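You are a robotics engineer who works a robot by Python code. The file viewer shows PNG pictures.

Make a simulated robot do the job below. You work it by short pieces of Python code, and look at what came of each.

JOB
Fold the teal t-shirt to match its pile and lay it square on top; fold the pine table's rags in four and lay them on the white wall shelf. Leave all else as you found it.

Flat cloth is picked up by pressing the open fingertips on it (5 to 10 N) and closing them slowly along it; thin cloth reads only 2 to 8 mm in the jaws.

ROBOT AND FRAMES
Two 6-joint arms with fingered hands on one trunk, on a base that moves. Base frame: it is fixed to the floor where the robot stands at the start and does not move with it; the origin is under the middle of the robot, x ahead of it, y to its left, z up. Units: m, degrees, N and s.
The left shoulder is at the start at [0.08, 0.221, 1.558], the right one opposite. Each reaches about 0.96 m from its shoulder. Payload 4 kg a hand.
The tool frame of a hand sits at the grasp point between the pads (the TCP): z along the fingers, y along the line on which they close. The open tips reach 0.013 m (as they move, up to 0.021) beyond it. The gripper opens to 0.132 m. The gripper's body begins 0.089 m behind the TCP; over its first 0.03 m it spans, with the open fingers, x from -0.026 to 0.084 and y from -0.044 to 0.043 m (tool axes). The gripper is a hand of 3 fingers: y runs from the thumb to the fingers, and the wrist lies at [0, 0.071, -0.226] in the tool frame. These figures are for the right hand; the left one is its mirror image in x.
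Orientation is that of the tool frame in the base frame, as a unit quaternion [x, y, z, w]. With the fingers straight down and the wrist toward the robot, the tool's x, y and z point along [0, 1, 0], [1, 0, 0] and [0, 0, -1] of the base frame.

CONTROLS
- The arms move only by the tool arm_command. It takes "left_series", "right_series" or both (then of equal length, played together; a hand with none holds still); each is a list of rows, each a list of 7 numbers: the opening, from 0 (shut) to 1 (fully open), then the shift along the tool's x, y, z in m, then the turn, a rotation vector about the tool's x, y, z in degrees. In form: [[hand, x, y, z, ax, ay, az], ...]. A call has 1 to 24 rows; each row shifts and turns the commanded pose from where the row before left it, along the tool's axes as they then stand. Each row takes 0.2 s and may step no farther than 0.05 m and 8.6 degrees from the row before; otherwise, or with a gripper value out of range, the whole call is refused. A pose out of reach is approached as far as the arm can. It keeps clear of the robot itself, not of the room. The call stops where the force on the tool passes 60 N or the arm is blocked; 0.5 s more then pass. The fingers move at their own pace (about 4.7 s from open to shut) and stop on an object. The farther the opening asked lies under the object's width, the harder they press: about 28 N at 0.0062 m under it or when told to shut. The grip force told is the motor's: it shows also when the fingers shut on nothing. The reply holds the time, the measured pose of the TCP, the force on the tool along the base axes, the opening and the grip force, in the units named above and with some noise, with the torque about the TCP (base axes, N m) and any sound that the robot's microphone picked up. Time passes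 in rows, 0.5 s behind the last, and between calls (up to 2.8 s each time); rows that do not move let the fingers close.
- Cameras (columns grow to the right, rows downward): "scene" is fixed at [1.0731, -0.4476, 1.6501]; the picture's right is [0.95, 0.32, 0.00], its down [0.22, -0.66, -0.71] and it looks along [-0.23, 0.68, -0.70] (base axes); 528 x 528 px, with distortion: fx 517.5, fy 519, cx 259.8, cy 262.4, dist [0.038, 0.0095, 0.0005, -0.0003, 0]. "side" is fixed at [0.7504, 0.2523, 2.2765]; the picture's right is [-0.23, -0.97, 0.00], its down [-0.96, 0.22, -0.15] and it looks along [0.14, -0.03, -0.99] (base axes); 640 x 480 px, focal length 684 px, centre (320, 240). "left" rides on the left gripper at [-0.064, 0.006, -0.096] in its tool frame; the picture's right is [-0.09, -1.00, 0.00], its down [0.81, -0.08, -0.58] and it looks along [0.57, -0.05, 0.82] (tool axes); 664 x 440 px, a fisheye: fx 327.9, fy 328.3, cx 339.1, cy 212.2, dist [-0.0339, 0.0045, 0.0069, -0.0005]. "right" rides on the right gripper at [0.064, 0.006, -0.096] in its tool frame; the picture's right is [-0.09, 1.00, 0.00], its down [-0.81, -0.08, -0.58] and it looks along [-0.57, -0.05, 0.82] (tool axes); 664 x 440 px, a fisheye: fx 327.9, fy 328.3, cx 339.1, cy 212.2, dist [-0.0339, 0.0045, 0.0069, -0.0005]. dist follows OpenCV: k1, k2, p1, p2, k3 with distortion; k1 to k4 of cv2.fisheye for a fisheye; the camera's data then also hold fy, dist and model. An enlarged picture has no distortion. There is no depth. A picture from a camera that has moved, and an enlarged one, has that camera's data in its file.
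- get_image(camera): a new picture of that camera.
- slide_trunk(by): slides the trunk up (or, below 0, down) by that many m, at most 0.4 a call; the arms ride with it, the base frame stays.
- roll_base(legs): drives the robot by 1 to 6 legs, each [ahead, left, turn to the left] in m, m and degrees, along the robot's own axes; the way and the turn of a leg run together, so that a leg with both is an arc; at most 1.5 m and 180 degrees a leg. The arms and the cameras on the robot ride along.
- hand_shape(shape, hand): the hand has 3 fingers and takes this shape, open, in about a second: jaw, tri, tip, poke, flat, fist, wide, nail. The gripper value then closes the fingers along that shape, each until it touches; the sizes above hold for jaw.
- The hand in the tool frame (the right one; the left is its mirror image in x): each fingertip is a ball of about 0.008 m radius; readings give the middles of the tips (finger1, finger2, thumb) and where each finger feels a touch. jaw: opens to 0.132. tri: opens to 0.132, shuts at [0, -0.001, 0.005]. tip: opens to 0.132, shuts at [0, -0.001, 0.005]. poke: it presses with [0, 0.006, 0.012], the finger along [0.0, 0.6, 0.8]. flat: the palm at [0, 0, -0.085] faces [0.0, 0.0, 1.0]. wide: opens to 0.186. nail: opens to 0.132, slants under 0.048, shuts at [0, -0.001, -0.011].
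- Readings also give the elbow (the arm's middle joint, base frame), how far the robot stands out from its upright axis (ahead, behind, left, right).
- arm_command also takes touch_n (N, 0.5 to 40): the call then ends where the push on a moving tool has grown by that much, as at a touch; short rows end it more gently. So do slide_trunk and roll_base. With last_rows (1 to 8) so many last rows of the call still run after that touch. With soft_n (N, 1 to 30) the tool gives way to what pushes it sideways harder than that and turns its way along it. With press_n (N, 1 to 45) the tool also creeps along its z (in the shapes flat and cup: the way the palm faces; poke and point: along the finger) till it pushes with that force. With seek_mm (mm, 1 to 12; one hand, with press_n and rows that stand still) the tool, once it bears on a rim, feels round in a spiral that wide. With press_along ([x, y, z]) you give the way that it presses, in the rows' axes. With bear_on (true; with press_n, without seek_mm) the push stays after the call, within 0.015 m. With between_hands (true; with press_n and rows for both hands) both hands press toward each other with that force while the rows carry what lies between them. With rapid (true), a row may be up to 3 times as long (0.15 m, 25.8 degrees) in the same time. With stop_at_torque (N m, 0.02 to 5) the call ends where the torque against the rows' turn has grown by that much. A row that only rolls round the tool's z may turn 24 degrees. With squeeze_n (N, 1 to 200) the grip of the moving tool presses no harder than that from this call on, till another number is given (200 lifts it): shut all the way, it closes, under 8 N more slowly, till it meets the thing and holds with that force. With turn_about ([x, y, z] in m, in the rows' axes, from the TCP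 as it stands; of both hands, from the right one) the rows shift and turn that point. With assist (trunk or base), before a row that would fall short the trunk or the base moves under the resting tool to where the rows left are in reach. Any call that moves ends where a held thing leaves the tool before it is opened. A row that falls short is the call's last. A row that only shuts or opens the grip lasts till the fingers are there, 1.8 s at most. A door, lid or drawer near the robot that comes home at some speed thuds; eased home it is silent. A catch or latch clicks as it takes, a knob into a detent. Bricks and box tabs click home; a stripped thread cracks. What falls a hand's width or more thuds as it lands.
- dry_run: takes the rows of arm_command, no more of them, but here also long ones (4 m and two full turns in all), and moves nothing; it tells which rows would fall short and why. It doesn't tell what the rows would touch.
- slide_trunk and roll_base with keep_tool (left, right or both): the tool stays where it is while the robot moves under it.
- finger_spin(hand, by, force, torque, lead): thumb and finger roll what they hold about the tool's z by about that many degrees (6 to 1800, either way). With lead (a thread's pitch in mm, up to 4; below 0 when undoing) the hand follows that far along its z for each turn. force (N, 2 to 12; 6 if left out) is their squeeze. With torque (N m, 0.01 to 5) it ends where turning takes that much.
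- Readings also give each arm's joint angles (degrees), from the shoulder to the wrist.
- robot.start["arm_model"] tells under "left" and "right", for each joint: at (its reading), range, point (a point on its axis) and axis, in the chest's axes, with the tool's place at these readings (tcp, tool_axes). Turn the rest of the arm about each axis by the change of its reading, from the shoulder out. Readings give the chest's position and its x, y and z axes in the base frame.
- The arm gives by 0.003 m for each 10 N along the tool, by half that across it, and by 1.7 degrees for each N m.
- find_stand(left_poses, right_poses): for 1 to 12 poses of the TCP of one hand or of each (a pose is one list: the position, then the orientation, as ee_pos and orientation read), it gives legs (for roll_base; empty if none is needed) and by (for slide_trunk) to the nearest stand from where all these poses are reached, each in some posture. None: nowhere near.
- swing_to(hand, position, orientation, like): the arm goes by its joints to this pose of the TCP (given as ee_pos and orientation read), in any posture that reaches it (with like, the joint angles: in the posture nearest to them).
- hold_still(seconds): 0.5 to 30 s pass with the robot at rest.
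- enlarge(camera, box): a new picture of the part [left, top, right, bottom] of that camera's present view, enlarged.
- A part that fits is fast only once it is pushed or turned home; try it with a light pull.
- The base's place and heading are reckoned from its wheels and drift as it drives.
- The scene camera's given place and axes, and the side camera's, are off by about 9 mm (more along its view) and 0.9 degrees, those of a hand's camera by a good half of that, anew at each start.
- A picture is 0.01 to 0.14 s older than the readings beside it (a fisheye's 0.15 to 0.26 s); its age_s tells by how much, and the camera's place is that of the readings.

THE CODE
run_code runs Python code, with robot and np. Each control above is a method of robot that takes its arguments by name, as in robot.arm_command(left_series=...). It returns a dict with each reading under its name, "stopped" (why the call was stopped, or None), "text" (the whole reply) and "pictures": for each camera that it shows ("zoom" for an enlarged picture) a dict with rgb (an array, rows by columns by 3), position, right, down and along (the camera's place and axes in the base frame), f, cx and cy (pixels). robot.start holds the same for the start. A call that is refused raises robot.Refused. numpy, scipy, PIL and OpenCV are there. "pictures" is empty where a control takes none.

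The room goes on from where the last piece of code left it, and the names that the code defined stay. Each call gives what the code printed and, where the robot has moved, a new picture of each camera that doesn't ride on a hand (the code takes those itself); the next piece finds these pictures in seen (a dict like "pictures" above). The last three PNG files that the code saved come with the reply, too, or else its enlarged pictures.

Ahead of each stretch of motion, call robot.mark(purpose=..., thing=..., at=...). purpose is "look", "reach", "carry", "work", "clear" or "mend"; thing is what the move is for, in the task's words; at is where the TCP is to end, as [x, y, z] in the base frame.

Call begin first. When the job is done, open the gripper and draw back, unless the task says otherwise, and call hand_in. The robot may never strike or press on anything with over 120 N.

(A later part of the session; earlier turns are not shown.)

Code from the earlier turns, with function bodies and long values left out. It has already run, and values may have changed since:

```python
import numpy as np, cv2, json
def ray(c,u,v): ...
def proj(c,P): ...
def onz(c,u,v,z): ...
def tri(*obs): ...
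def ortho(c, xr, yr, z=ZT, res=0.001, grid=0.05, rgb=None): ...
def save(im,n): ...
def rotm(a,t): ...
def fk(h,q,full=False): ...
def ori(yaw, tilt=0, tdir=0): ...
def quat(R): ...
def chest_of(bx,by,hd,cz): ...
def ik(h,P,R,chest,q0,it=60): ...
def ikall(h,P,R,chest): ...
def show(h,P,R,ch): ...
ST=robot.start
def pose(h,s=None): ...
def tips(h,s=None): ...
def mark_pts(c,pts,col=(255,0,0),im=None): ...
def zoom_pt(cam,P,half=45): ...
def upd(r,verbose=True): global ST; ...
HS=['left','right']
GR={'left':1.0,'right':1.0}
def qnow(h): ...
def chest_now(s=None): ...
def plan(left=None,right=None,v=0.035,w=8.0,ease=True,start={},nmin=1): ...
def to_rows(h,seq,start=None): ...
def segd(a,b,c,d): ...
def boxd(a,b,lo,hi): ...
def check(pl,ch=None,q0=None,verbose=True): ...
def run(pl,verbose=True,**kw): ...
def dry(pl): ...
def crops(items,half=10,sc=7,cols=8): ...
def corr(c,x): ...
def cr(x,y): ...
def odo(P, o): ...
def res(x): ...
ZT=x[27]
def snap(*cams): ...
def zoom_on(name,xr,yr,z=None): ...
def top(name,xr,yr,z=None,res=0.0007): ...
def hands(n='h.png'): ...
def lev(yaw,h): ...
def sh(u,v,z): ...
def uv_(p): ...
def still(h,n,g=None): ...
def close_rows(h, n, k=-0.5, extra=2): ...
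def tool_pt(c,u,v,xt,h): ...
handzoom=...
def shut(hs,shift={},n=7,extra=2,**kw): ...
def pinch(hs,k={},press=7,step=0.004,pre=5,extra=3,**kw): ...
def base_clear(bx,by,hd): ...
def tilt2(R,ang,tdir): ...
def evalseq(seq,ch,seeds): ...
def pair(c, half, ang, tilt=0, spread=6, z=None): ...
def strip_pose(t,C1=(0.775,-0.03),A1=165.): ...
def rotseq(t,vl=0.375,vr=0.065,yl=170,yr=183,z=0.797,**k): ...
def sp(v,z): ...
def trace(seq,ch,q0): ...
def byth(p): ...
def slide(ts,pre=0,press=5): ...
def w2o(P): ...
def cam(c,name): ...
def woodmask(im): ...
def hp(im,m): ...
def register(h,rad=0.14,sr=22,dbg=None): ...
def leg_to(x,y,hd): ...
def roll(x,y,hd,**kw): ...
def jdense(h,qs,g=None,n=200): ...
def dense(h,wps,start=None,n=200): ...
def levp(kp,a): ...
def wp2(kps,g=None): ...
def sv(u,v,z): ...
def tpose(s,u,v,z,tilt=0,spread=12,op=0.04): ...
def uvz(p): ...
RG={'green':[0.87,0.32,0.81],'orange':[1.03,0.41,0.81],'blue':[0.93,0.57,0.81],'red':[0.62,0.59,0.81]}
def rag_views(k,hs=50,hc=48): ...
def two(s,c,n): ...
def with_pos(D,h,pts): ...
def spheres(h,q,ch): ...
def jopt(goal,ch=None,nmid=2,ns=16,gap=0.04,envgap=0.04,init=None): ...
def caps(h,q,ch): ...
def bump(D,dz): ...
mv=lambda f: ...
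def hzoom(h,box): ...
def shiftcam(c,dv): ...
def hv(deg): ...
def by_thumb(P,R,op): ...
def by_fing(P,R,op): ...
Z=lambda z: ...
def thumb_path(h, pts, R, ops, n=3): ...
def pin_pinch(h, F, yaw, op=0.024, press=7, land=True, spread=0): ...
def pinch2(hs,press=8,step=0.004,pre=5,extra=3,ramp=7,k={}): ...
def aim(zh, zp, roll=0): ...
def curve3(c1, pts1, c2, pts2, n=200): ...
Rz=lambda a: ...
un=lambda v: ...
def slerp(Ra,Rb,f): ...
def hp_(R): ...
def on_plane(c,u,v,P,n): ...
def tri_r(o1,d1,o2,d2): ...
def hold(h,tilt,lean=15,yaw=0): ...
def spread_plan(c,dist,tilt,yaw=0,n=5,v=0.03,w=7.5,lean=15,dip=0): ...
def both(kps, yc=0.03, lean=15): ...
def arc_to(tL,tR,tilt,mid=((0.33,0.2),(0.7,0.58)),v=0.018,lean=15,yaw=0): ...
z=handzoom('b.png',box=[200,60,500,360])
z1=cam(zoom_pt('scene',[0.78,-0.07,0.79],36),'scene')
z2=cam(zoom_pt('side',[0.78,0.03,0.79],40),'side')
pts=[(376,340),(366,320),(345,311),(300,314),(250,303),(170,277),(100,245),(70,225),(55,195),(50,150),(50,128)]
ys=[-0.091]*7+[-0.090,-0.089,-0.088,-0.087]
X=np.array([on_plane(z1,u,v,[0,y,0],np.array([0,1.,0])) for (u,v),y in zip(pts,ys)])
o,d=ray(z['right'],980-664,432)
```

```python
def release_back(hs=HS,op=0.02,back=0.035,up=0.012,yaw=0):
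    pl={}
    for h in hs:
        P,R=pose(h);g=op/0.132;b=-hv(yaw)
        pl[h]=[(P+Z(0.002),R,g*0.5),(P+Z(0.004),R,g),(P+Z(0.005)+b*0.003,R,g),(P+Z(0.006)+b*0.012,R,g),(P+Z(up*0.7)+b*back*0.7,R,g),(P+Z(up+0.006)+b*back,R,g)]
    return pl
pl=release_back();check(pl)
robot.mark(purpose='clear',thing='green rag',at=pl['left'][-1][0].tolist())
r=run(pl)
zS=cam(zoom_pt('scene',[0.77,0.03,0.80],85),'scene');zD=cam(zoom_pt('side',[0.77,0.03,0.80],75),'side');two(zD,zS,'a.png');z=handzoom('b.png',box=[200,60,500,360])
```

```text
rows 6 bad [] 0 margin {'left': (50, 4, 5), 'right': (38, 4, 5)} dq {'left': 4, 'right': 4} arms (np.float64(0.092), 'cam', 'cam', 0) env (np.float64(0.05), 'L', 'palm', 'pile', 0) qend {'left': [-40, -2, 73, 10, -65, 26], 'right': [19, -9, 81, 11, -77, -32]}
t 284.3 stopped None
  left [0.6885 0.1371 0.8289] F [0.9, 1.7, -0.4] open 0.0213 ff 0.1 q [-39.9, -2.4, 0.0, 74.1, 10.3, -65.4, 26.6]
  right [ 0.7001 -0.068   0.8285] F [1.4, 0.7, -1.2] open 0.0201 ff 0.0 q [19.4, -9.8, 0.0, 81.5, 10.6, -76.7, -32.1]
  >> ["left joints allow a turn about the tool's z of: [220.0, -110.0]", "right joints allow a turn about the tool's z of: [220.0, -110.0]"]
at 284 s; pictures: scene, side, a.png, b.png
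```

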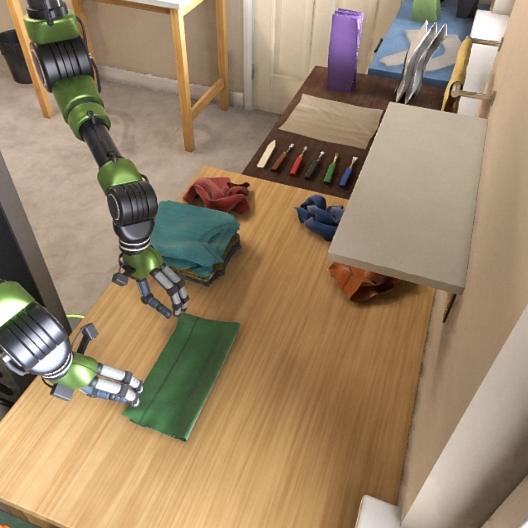

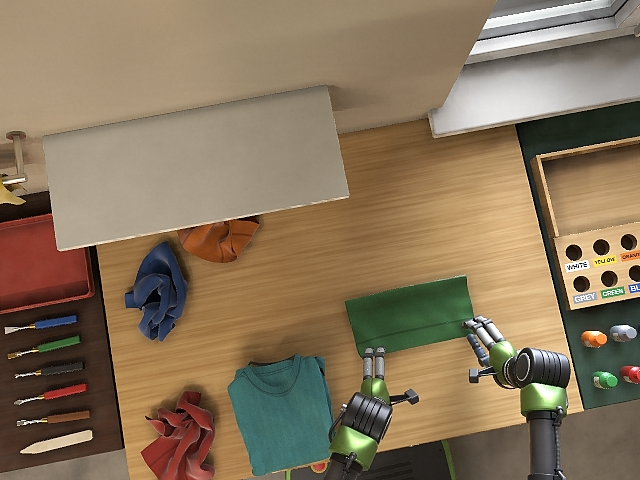

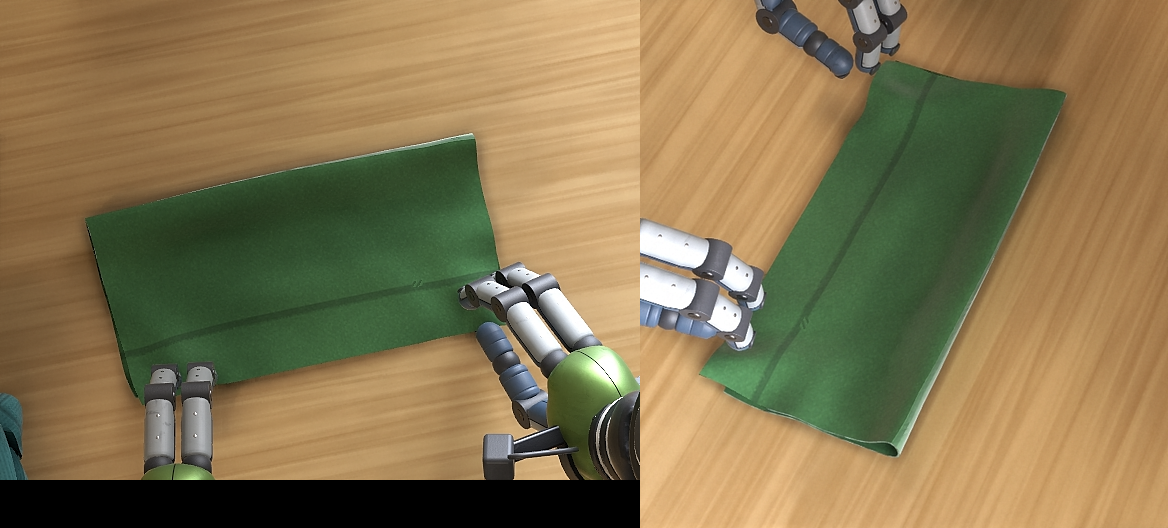

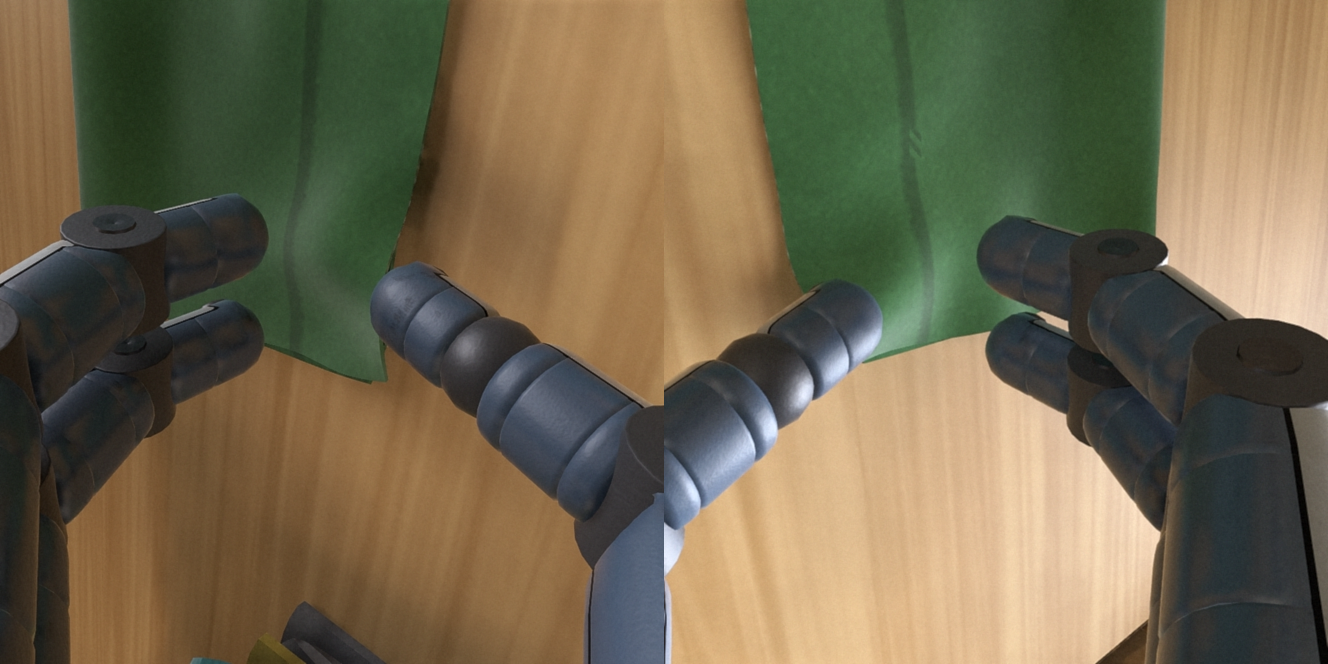

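```python
zc=ZT+0.004
print('TR',onz(zS,60,375,zc),'TL',onz(zS,255,62,zc),onz(z['left'],386,381,zc),'edge R',onz(zS,130,411,zc),onz(zS,190,430,zc),onz(zD,488,210,zc),'edge L',onz(zD,108,300,zc),onz(zD,95,255,zc))
ch=chest_now()
Rp=ori(90,2.5,90)
for zz in(0.80,0.86,0.93): show('right',[0.758,-0.065,zz],Rp,ch)
show('right',[0.758,0.04,0.92],ori(90,15,-90),ch);show('right',[0.758,0.145,0.812],ori(90,30,-90),ch);show('right',[0.758,0.145,0.812],tilt2(ori(90,30,-90),15,0),ch)
```

```text
TR [ 0.6906 -0.0858  0.7859] TL [0.7001 0.1679 0.7859] [0.6966 0.1667 0.7859] edge R [ 0.7401 -0.0926  0.7859] [ 0.7781 -0.0918  0.7859] [ 0.7685 -0.0935  0.7859] edge L [0.766  0.1711 0.7859] [0.7973 0.1729 0.7859]
right [ 0.758 -0.065  0.8  ] [[-4, 13, 52, -40, -73, -72], [-4, 13, 52, 140, 73, 108]]
right [ 0.758 -0.065  0.86 ] [[-4, 8, 70, -38, -83, -80], [-4, 8, 70, 142, 83, 100]]
right [ 0.758 -0.065  0.93 ] [[-4, 6, 85, -37, -93, -88], [-4, 6, 85, 143, 93, 92]]
right [0.758 0.04  0.92 ] [[-25, 14, 67, -50, -105, -68], [-25, 14, 67, 130, 105, 112]]
right [0.758 0.145 0.812] []
right [0.758 0.145 0.812] []
at 284 s; pictures: none, as the robot has not moved
```

```python
Rp=ori(-90,2.5,-90)
for zz in(0.795,0.86): show('right',[0.758,0.143,zz],Rp,ch)
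show('right',[0.758,0.04,0.92],ori(-90,15,90),ch);show('right',[0.758,-0.07,0.812],ori(-90,35,90),ch);show('right',[0.758,0.015,0.795],Rp,ch)
sv,cv_=V_red;Cr,e=tri((sv,177,172),(cv_,419,229));print(Cr,e)
ea=curve3(cv_,[(400,214),(385,218),(365,225),(330,222),(305,214)],sv,[(177,172),(195,181),(215,192),(240,194),(262,205),(270,230),(268,265),(290,272)])
eb=curve3(cv_,[(412,240),(402,248)],sv,[(177,172),(183,187),(200,208),(222,235),(250,262)])
```

```text
right [0.758 0.143 0.795] [[-15, 17, 46, 43, -60, 84], [-15, 17, 46, -137, 60, -96]]
right [0.758 0.143 0.86 ] [[-15, 11, 67, 38, -71, 94], [-15, 11, 67, -142, 71, -86]]
right [0.758 0.04  0.92 ] [[8, 7, 77, 54, -93, 80], [8, 7, 77, -126, 93, -99]]
right [ 0.758 -0.07   0.812] []
right [0.758 0.015 0.795] [[2, 14, 51, 40, -71, 72], [2, 14, 51, -140, 71, -108]]
[0.6806 0.6375 0.7909] [0.0007, 0.0007]
(400, 214) [195. 181.] [0.6755 0.6263 0.8068] 0.0001
(385, 218) [212. 190.] [0.67   0.6196 0.8077] 0.0001
(365, 225) [244. 196.] [0.6648 0.6052 0.8123] 0.0
(330, 222) [269. 227.] [0.65   0.5961 0.8167] 0.0001
(305, 214) [268. 262.] [0.6355 0.5996 0.8155] 0.0
(412, 240) [179. 177.] [0.677  0.639  0.7821] 0.0
(402, 248) [184. 189.] [0.6715 0.6395 0.7753] 0.0
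at 284 s; pictures: none, as the robot has not moved
```

```python
for t in(15,20,25,30):
    for f in(0,8): print(t,f,end=' ');show('right',[0.758,-0.07,0.812],tilt2(ori(-90,t,90),f,0),ch)
ch2=chest_of(0.2645,0.19,0,1.587)
for t in(25,30): show('right',[0.758,-0.07,0.812],ori(-90,t,90),ch2)
print(ST['chest position'] if 'chest position' in ST else [k for k in ST])
```

```text
15 0 right [ 0.758 -0.07   0.812] [[22, 24, 32, 50, -86, 51], [22, 24, 32, -130, 86, -129]]
15 8 right [ 0.758 -0.07   0.812] [[23, 17, 43, 52, -86, 46], [23, 17, 43, -128, 86, -134]]
20 0 right [ 0.758 -0.07   0.812] []
20 8 right [ 0.758 -0.07   0.812] [[25, 22, 32, 54, -88, 40], [25, 22, 32, -126, 88, -140]]
25 0 right [ 0.758 -0.07   0.812] []
25 8 right [ 0.758 -0.07   0.812] []
30 0 right [ 0.758 -0.07   0.812] []
30 8 right [ 0.758 -0.07   0.812] []
right [ 0.758 -0.07   0.812] []
right [ 0.758 -0.07   0.812] []
[0.2662, 0.1905, 1.5613]
at 284 s; pictures: none, as the robot has not moved
```

```python
for cz in(1.52,1.49,1.45):
    ch2=chest_of(0.2645,0.19,0,cz);print(cz)
    for t in(25,35): show('right',[0.758,-0.07,0.815],ori(-90,t,90),ch2)
    show('right',[0.758,0.04,0.92],ori(-90,12,90),ch2)
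    show('right',[1.03,0.22,1.12],ori(0,55,0),ch2);show('right',[1.03,0.22,1.12],ori(0,45,0),ch2);show('right',[1.12,0.22,1.22],ori(0,55,0),ch2)
    show('right',[0.79,0.02,1.17],ori(-65,38,-5),ch2);show('left',[0.69,0.126,1.035],hold('left',48),ch2);show('right',[0.69,-0.066,1.035],hold('right',48),ch2)
```

```text
1.52
right [ 0.758 -0.07   0.815] [[26, 22, 39, 55, -98, 53], [26, 22, 39, -125, 98, -127]]
right [ 0.758 -0.07   0.815] []
right [0.758 0.04  0.92 ] [[6, 5, 87, 52, -96, 88], [6, 5, 87, -128, 96, -92]]
right [1.03 0.22 1.12] [[-25, 37, 69, -6, -93, 24]]
right [1.03 0.22 1.12] [[-24, 44, 61, -2, -100, 23]]
right [1.12 0.22 1.22] [[-22, 58, 47, -5, -91, 21]]
right [0.79 0.02 1.17] [[0, 4, 132, 36, -113, 74], [0, 4, 132, -144, 113, -106]]
left [0.69  0.126 1.035] [[-45, -7, 119, 3, -98, 35]]
right [ 0.69  -0.066  1.035] [[22, -19, 129, 14, -107, -28]]
1.49
right [ 0.758 -0.07   0.815] [[26, 18, 51, 57, -103, 60], [26, 18, 51, -123, 103, -120]]
right [ 0.758 -0.07   0.815] [[29, 26, 32, 61, -105, 51], [29, 26, 32, -119, 105, -129]]
right [0.758 0.04  0.92 ] [[6, 5, 92, 53, -99, 92], [6, 5, 92, -127, 99, -88]]
right [1.03 0.22 1.12] [[-25, 38, 72, -6, -97, 23]]
right [1.03 0.22 1.12] [[-24, 45, 64, -2, -105, 23]]
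right [1.12 0.22 1.22] [[-22, 60, 49, -5, -95, 21]]
right [0.79 0.02 1.17] []
left [0.69  0.126 1.035] [[-45, -6, 122, 3, -104, 35]]
right [ 0.69  -0.066  1.035] [[22, -18, 133, 14, -113, -27]]
1.45
right [ 0.758 -0.07   0.815] [[26, 15, 63, 59, -107, 67], [26, 15, 63, -121, 107, -113]]
right [ 0.758 -0.07   0.815] [[29, 20, 51, 65, -111, 62], [29, 20, 51, -115, 111, -118]]
right [0.758 0.04  0.92 ] [[6, 6, 98, 54, -103, 97], [6, 6, 98, -126, 103, -83]]
right [1.03 0.22 1.12] [[-25, 40, 76, -6, -102, 23]]
right [1.03 0.22 1.12] [[-24, 47, 67, -2, -110, 23]]
right [1.12 0.22 1.22] [[-22, 62, 51, -5, -99, 20]]
right [0.79 0.02 1.17] []
left [0.69  0.126 1.035] [[-45, -3, 127, 4, -111, 36]]
right [ 0.69  -0.066  1.035] []
at 284 s; pictures: none, as the robot has not moved
```

```python
pL,RL=pose('left');pR,RR=pose('right')
RLp=ori(10,35,10);hov=np.array([0.759,0.1425,ZT+0.034])
pl=plan(left=[([0.675,0.17,0.92],RL,0.025),([0.66,0.33,0.99],slerp(RL,RLp,0.6),0.03),([0.65,0.52,0.97],RLp,0.035)],right=[([0.705,-0.055,0.865],slerp(RR,Rp,0.2),0.025),([0.75,0.07,0.87],slerp(RR,Rp,0.75),0.034),(hov,Rp,0.034)],v=0.04,w=7.5);ok,q=check(pl)
if ok:
    robot.mark(purpose='reach',thing='green rag: end of the strip',at=hov.tolist())
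    r=run(pl);z=hzoom('right',[200,60,500,360]);save(z['rgb'],'b.png')
    zS=cam(zoom_pt('scene',hov,50),'scene');zD=cam(zoom_pt('side',hov,60),'side');two(zD,zS,'a.png')
```

```text
rows 17 bad [] 0 margin {'left': (13, 4, 12), 'right': (25, 4, 4)} dq {'left': 9, 'right': 11} arms (np.float64(0.092), 'cam', 'cam', 0) env (np.float64(0.037), 'R', 'fing', 'pile', 16) qend {'left': [22, -19, 116, -1, -101, -12], 'right': [-15, 14, 54, 41, -64, 88]}
t 289.3 stopped None
  left [0.6483 0.5186 0.9709] F [0.0, 1.7, -0.7] open 0.0346 ff 0.0 q [22.2, -20.3, 0.0, 116.7, -1.1, -101.2, -11.9]
  right [0.7581 0.1434 0.8175] F [-0.1, -0.2, -0.1] open 0.0334 ff 0.1 q [-15.3, 13.0, 0.0, 55.9, 41.0, -64.3, 88.1]
  >> ["left joints allow a turn about the tool's z of: [140.0, -100.0]", "right joints allow a turn about the tool's z of: [60.0, -60.0]"]
at 289 s; pictures: scene, side, b.png, a.png
```

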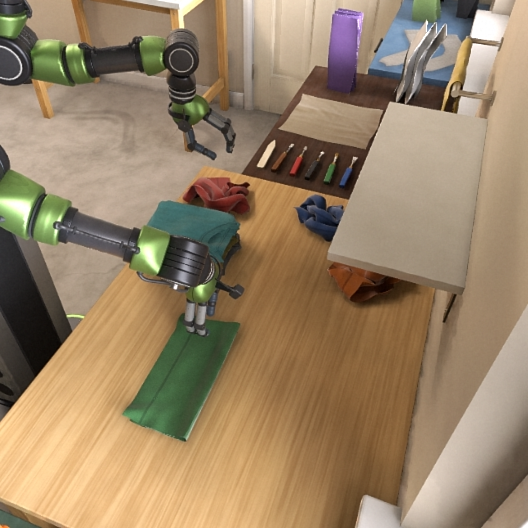

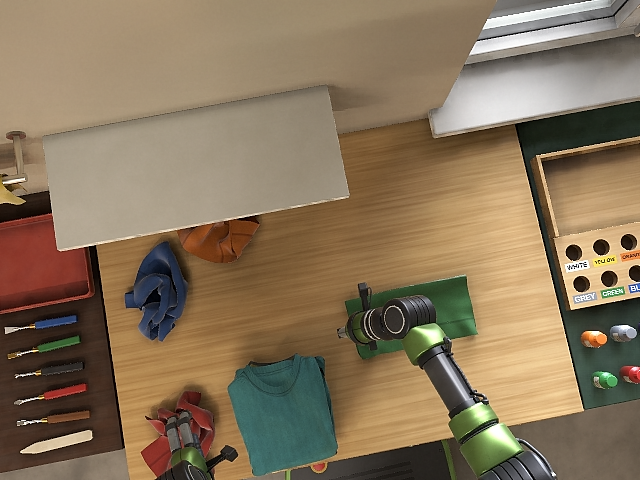

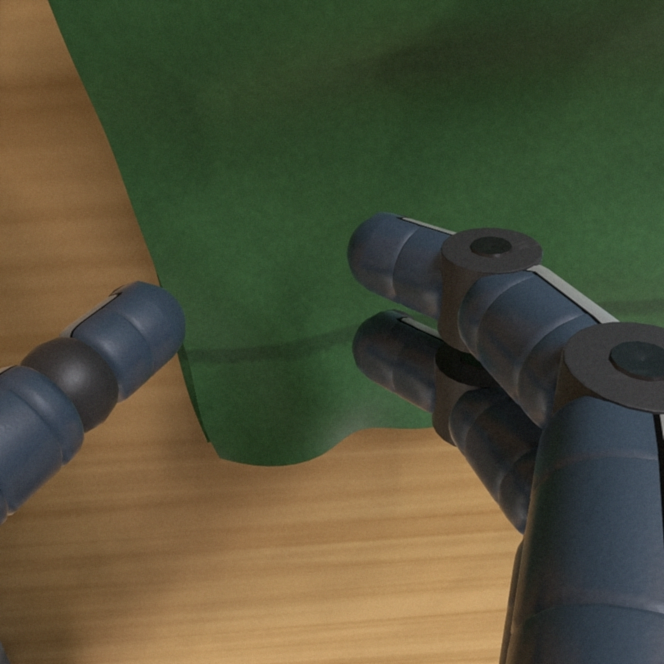

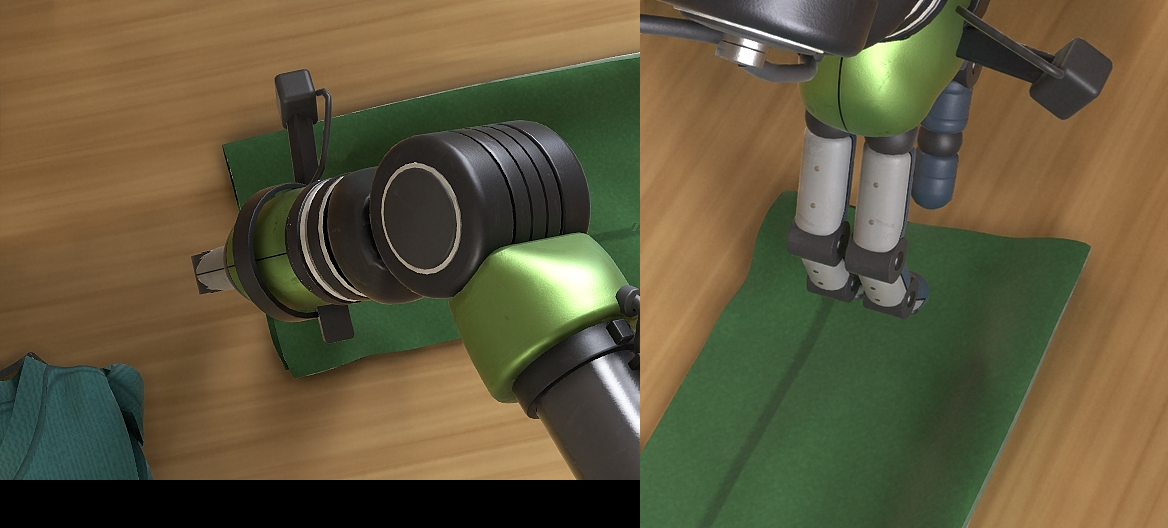

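```python
for uv in[(50,0),(100,120),(135,210),(160,285),(185,370),(218,455)]: print(uv,onz(z,*uv,ZT+0.004))
print(tips('right'))
```

```text
(50, 0) [0.8151 0.1768 0.7859]
(100, 120) [0.7925 0.1735 0.7859]
(135, 210) [0.7719 0.171  0.7859]
(160, 285) [0.7517 0.1696 0.7859]
(185, 370) [0.7244 0.1686 0.7859]
(218, 455) [0.6904 0.165  0.7859]
[[0.7703 0.1177 0.8137]
 [0.7459 0.1179 0.8132]
 [0.7582 0.1689 0.813 ]]
at 289 s; pictures: none, as the robot has not moved
```

```python
tg=np.array([0.759,0.1408,ZT+0.016])
robot.mark(purpose='reach',thing='green rag: end of the strip',at=tg.tolist())
r=run(plan(right=[(tg,Rp,0.034)],v=0.012),verbose=False)
r=pinch2(['right'],press=7,ramp=4,k={'right':-0.35},pre=4)
z=hzoom('right',[200,60,500,360]);save(z['rgb'],'b.png')
zS=cam(zoom_pt('scene',tg,50),'scene');zD=cam(zoom_pt('side',tg,60),'side');two(zD,zS,'a.png')
```

```text
>> ["right joints allow a turn about the tool's z of: [60.0, -40.0]"]
t 293.6 stopped stopped in row 15 (right hand): the held thing left the tool; the commanded pose is now the measured one
  left [0.648 0.519 0.971] F [0.0, 1.7, -0.5] open 0.0346 ff 0.1 q [22.1, -20.3, 0.0, 116.7, -1.1, -101.2, -11.8]
  right [0.7615 0.1533 0.7943] F [-1.6, -0.2, 8.3] open 0.0 ff 0.0 q [-18.3, 18.0, 0.0, 44.8, 38.6, -57.8, 88.4]
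  >> ["right joints allow a turn about the tool's z of: [50.0, -30.0]", 'stopped in row 15 (right hand): the held thing left the tool; the commanded pose is now the measured one']
right [[0.0128, 0.0035, 0.0037], [-0.0119, 0.0061, 0.0038], [-0.0002, -0.003, 0.0021]]
at 294 s; pictures: scene, side, b.png, a.png
```

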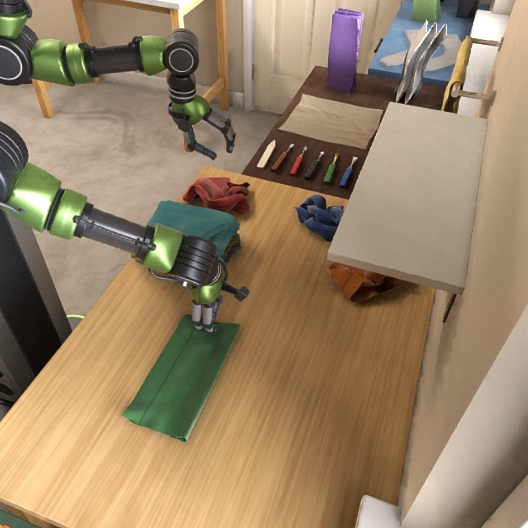

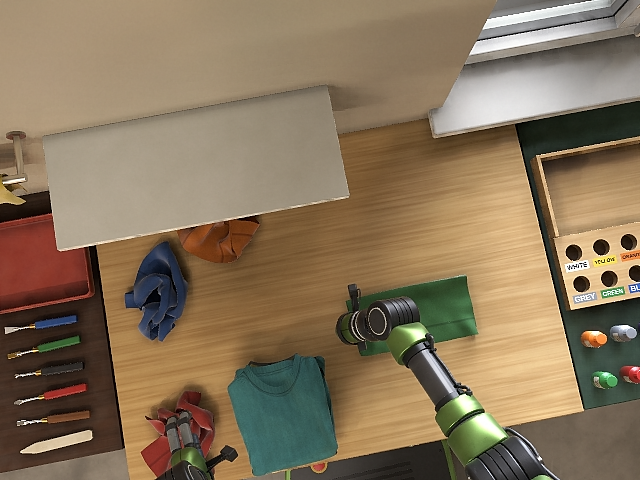

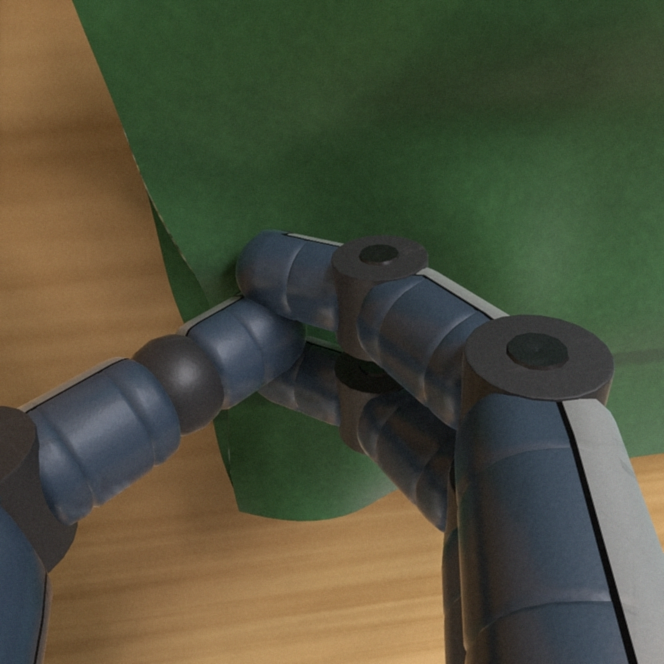

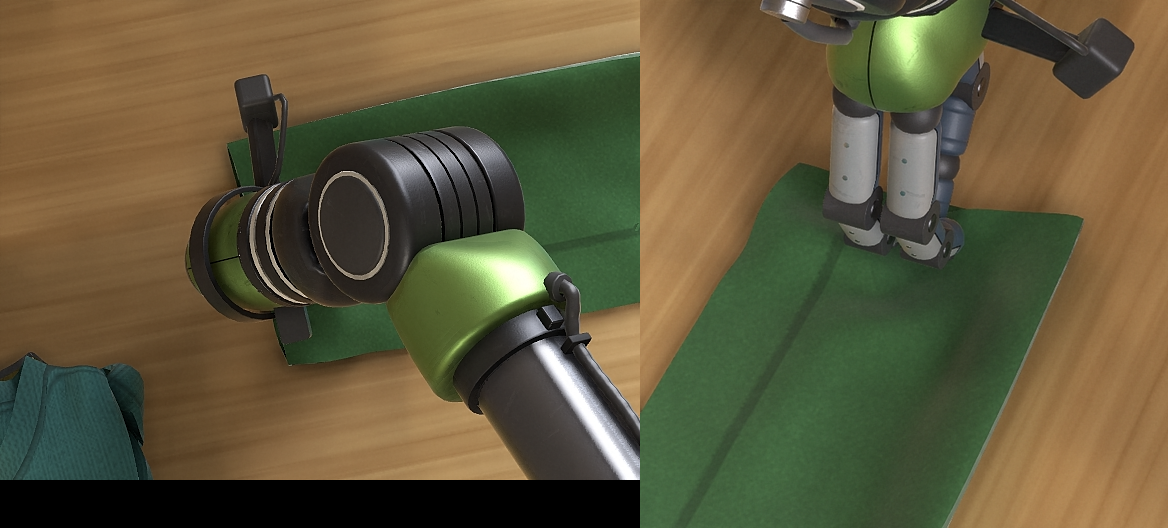

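```python
GR['right']=0.0
P,R=pose('right');Rm=ori(-90,0.6,-90);hov=np.array([0.761,0.037,ZT+0.032])
pl=plan(right=[(P+Z(0.02),R,0.004),([0.761,0.10,ZT+0.045],Rm,0.035),([0.761,0.05,ZT+0.042],Rm,0.065),(hov,Rm,0.076)],v=0.014);ok,q=check(pl)
robot.mark(purpose='mend',thing='green rag: middle of the strip',at=hov.tolist())
r=run(pl);print(tips('right'));p=snap('right');save(p['right']['rgb'],'b.png')
zS=cam(zoom_pt('scene',[0.77,0.03,0.80],85),'scene');zD=cam(zoom_pt('side',[0.77,0.03,0.80],75),'side');two(zD,zS,'a.png')
```

```text
rows 12 bad [] 0 margin {'right': (41, 4, 9)} dq {'right': 4} arms (np.float64(0.287), 'cam', 'palm', 1) env (np.float64(0.022), 'R', 'fing', 'pile', 0) qend {'right': [0, 12, 55, 42, -73, 75]}
t 296.5 stopped None
  left [0.6486 0.5183 0.9712] F [-0.2, 1.9, -0.6] open 0.0346 ff 0.1 q [22.2, -20.3, 0.0, 116.8, -1.1, -101.2, -11.9]
  right [0.7601 0.0356 0.8104] F [0.5, 0.0, 0.3] open 0.0764 ff 0.1 q [0.4, 11.5, 0.0, 56.3, 41.8, -73.3, 74.8]
  >> ["right joints allow a turn about the tool's z of: [70.0, -270.0]"]
[[ 0.7721 -0.0109  0.8057]
 [ 0.7477 -0.0099  0.8055]
 [ 0.7605  0.0825  0.806 ]]
at 296 s; pictures: scene, side, b.png, a.png
```

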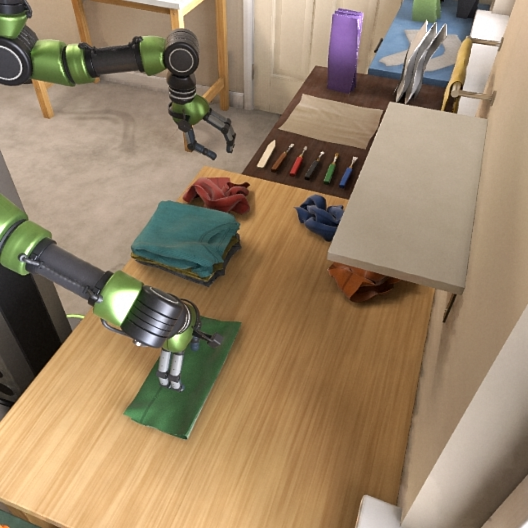

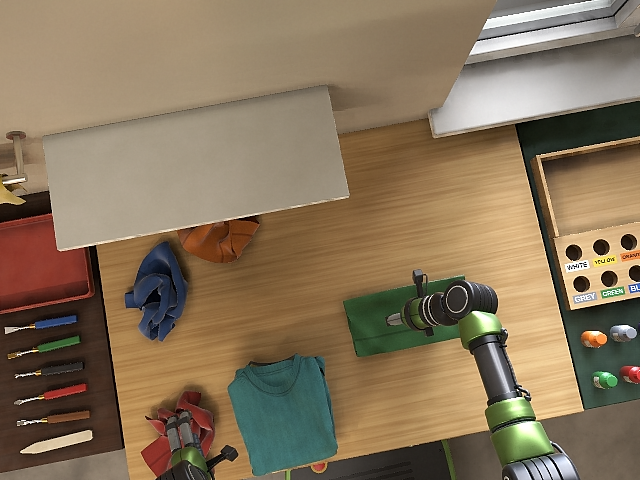

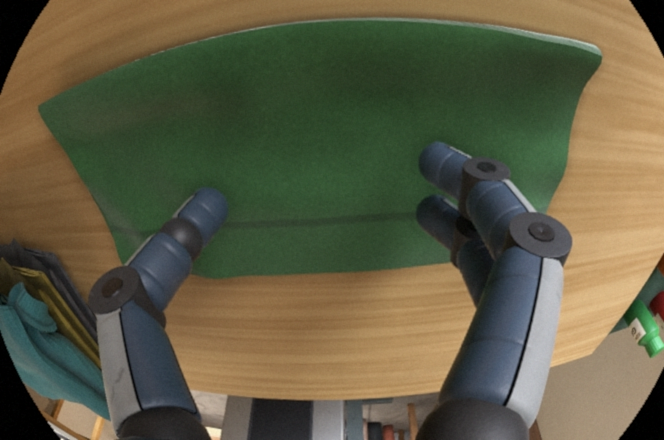

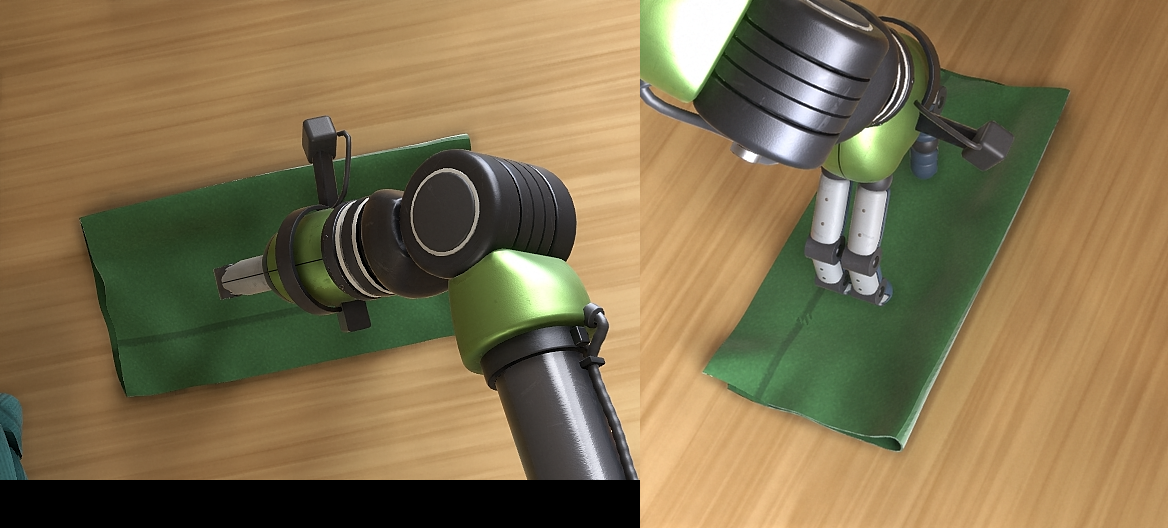

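```python
zS=cam(zoom_pt('scene',[0.77,0.03,0.80],85),'scene');zD=cam(zoom_pt('side',[0.77,0.03,0.80],75),'side');two(zD,zS,'a.png');p=snap('right');save(p['right']['rgb'],'b.png')
save(ortho(p['right'],(0.66,0.86),(-0.13,0.21),ZT+0.004,0.0005),'c.png')
```

```text
at 296 s; pictures: a.png, b.png, c.png
```

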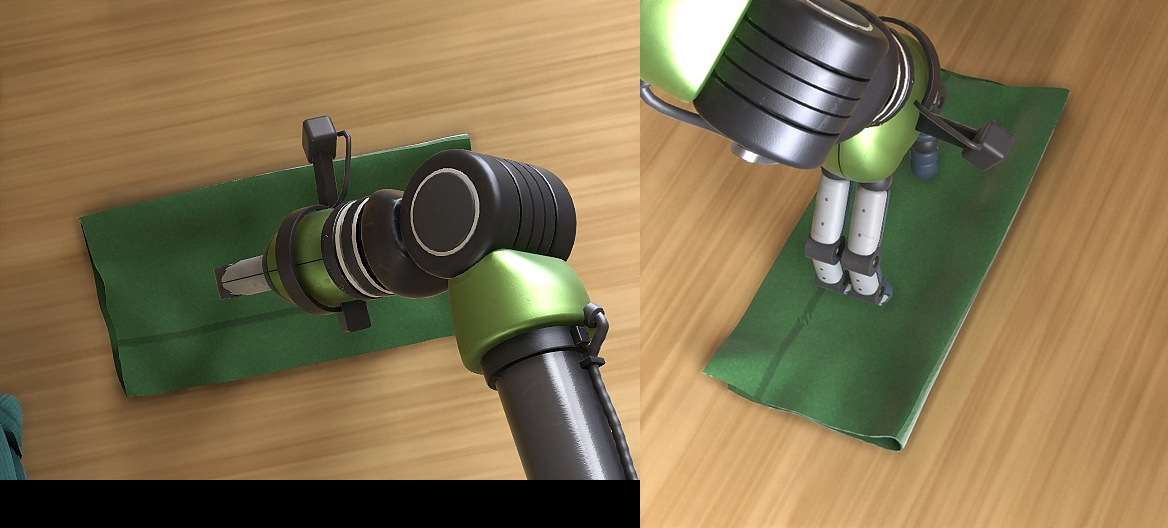

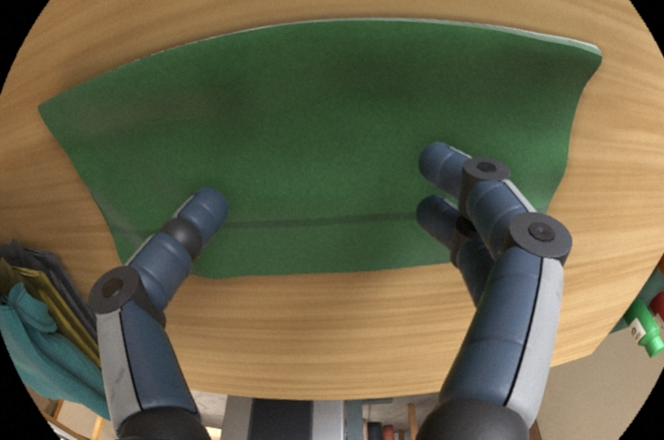

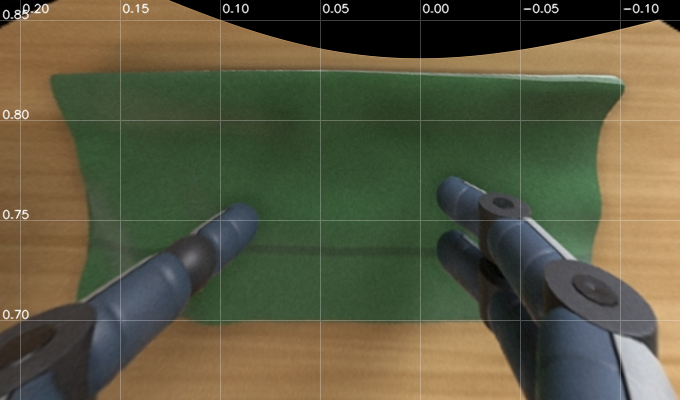

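```python
tg=np.array([0.760,0.0405,ZT+0.0165])
robot.mark(purpose='work',thing='green rag: second fold',at=tg.tolist())
r=run(plan(right=[(tg,Rm,0.076)],v=0.008),verbose=False)
ops=[0.076]*4+list(np.linspace(0.072,0.044,8))+[0.044]
r=upd(robot.arm_command(right_series=[[o/0.132,0,0,0,0,0,0] for o in ops],press_n=6));GR['right']=0.044/0.132;print(tips('right'),r.get('right_touch'))
p=snap('right');save(p['right']['rgb'],'b.png')
zS=cam(zoom_pt('scene',[0.77,0.03,0.80],85),'scene');zD=cam(zoom_pt('side',[0.77,0.03,0.80],75),'side');two(zD,zS,'a.png')
```

```text
>> ["right joints allow a turn about the tool's z of: [70.0, -60.0]"]
t 303.7 stopped None
  left [0.6486 0.5185 0.971 ] F [-0.5, 1.7, -0.5] open 0.0346 ff 0.2 q [22.1, -20.2, 0.0, 116.6, -1.1, -101.2, -11.8]
  right [0.7607 0.0404 0.7941] F [0.5, -0.8, 6.6] open 0.0179 ff 1.5 q [-0.4, 13.9, 0.0, 49.9, 42.4, -69.9, 72.9]
[[0.7723 0.0252 0.7907]
 [0.7492 0.0266 0.7912]
 [0.7605 0.0531 0.792 ]] None
at 304 s; pictures: scene, side, b.png, a.png
```

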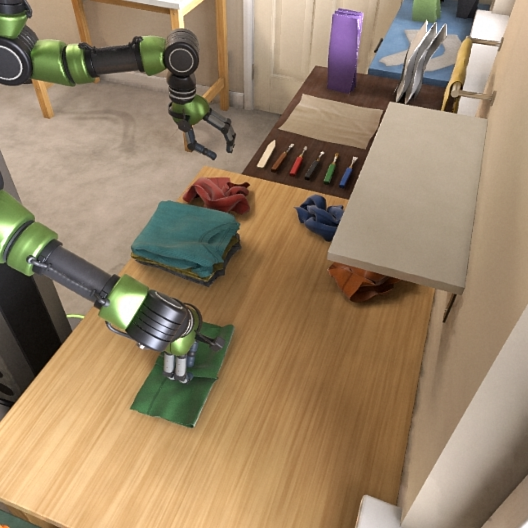

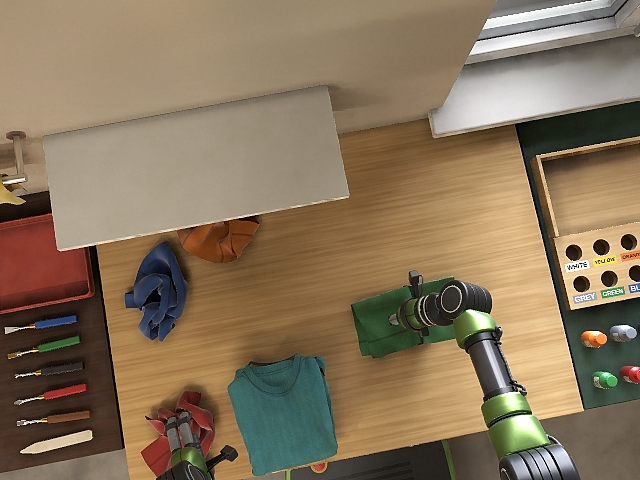

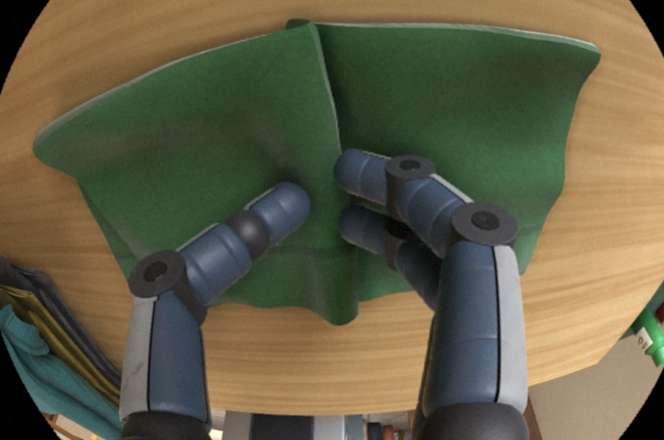

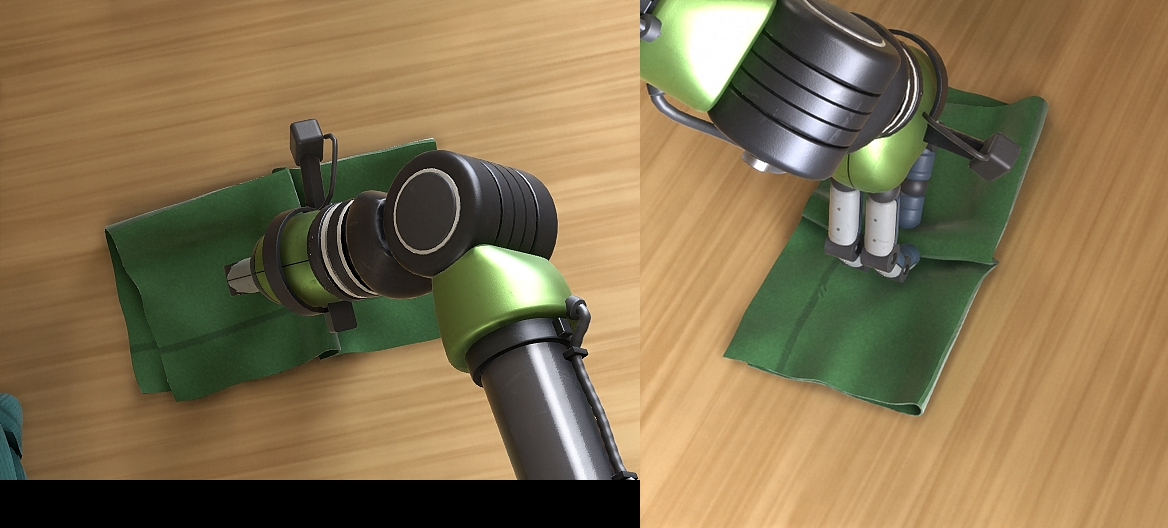

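```python
z=hzoom('right',[220,130,450,360]);save(z['rgb'],'b.png')
z1=cam(zoom_pt('scene',[0.77,0.04,0.79],36),'scene');z2=cam(zoom_pt('side',[0.76,0.07,0.79],40),'side');two(z2,z1,'a.png');print(ST['text'])
```

```text
time_s: 303.7
left_ee_pos: [0.6486, 0.5185, 0.971]
left_orientation: [0.611, 0.732, 0.231, 0.192]
left_contact_force: [-0.5, 1.7, -0.5]
left_mean force: [-0.3, 1.82, -0.49]
left_ft_torque: [-0.23, -0.15, -0.13]
left_opening: 0.0346
left_finger_force: 0.2
left_shape: jaw
left_fingertips: [[-0.012, 0.0251, 0.0053], [0.0125, 0.0254, 0.0052], [0.0, -0.0253, 0.0038]]
left_joint angles: [22.1, -20.2, 0.0, 116.6, -1.1, -101.2, -11.8]
left_elbow: [0.258, 0.377, 1.196]
right_ee_pos: [0.7607, 0.0404, 0.7941]
right_orientation: [1.0, 0.0, -0.002, 0.006]
right_contact_force: [0.5, -0.8, 6.6]
right_mean force: [-0.1, -0.6, 5.22]
right_ft_torque: [0.09, 0.11, 0.02]
right_opening: 0.0179
right_finger_force: 1.5
right_shape: jaw
right_fingertips: [[0.0116, 0.0152, 0.0035], [-0.0115, 0.0138, 0.0031], [-0.0002, -0.0127, 0.0019]]
right_joint angles: [-0.4, 13.9, 0.0, 49.9, 42.4, -69.9, 72.9]
right_elbow: [0.47, -0.029, 1.206]
right joints allow a turn about the tool's z of: [70.0, -50.0]
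trunk travel left (down, up): [-0.814, 0.026]
robot x, y, heading: [0.2646, 0.1903, -0.3]
stands out: [0.59, 0.29, 0.37, 0.29]
chest position: [0.266, 0.1917, 1.5613]
chest axes: [[1.0, -0.0028, -0.001], [0.0028, 1.0, -0.0003], [0.001, 0.0003, 1.0]]
at 304 s; pictures: b.png, a.png
```

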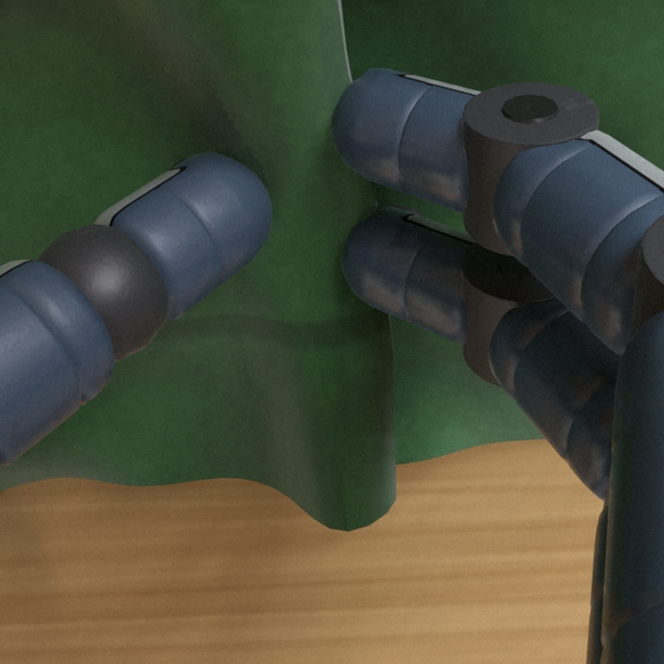

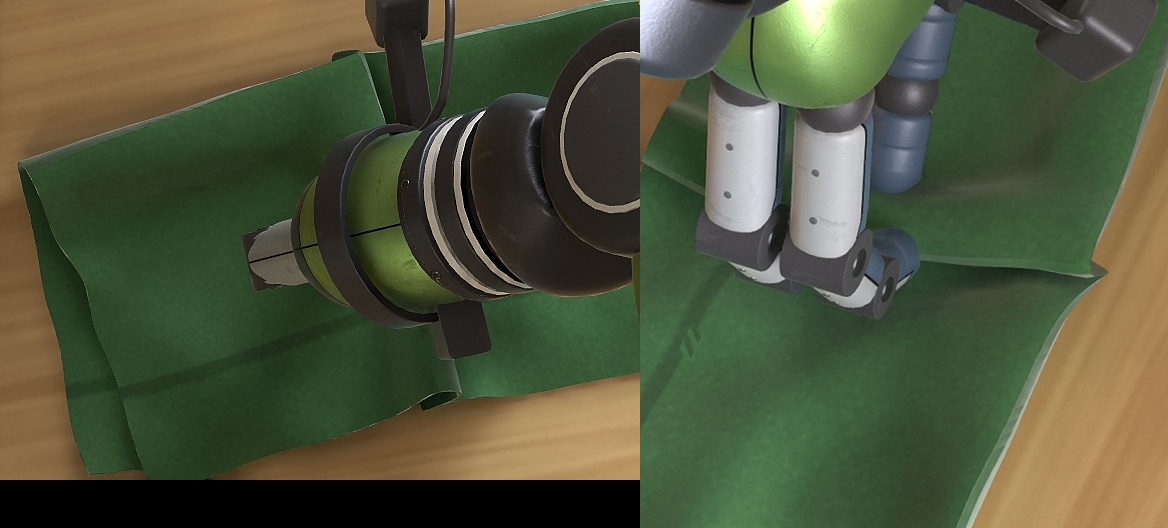

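```python
P,R=pose('right');GR['right']=0.03/0.132
pl={'right':[(P+Z(0.006),Rm,0.03/0.132),(P+Z(0.018),Rm,0.035/0.132),(P+Z(0.034),Rm,0.044/0.132),(P+Z(0.045),Rm,0.05/0.132)]}
robot.mark(purpose='mend',thing='green rag: pleat',at=(P+Z(0.045)).tolist())
r=run(pl);upd(robot.hold_still(seconds=0.5),False)
p=snap('right');save(p['right']['rgb'],'b.png')
zS=cam(zoom_pt('scene',[0.77,0.03,0.80],75),'scene');zD=cam(zoom_pt('side',[0.77,0.03,0.80],70),'side');two(zD,zS,'a.png')
```

```text
t 305.2 stopped None
  left [0.6485 0.5183 0.9712] F [-0.3, 1.2, -0.4] open 0.0346 ff 0.2 q [22.1, -20.3, 0.0, 116.7, -1.1, -101.2, -11.8]
  right [0.7597 0.0403 0.8367] F [0.1, -0.3, -0.3] open 0.049 ff 0.0 q [-0.4, 9.0, 0.0, 64.6, 40.7, -77.0, 79.3]
  >> ["right joints allow a turn about the tool's z of: [70.0, -270.0]"]
at 306 s; pictures: scene, side, b.png, a.png
```

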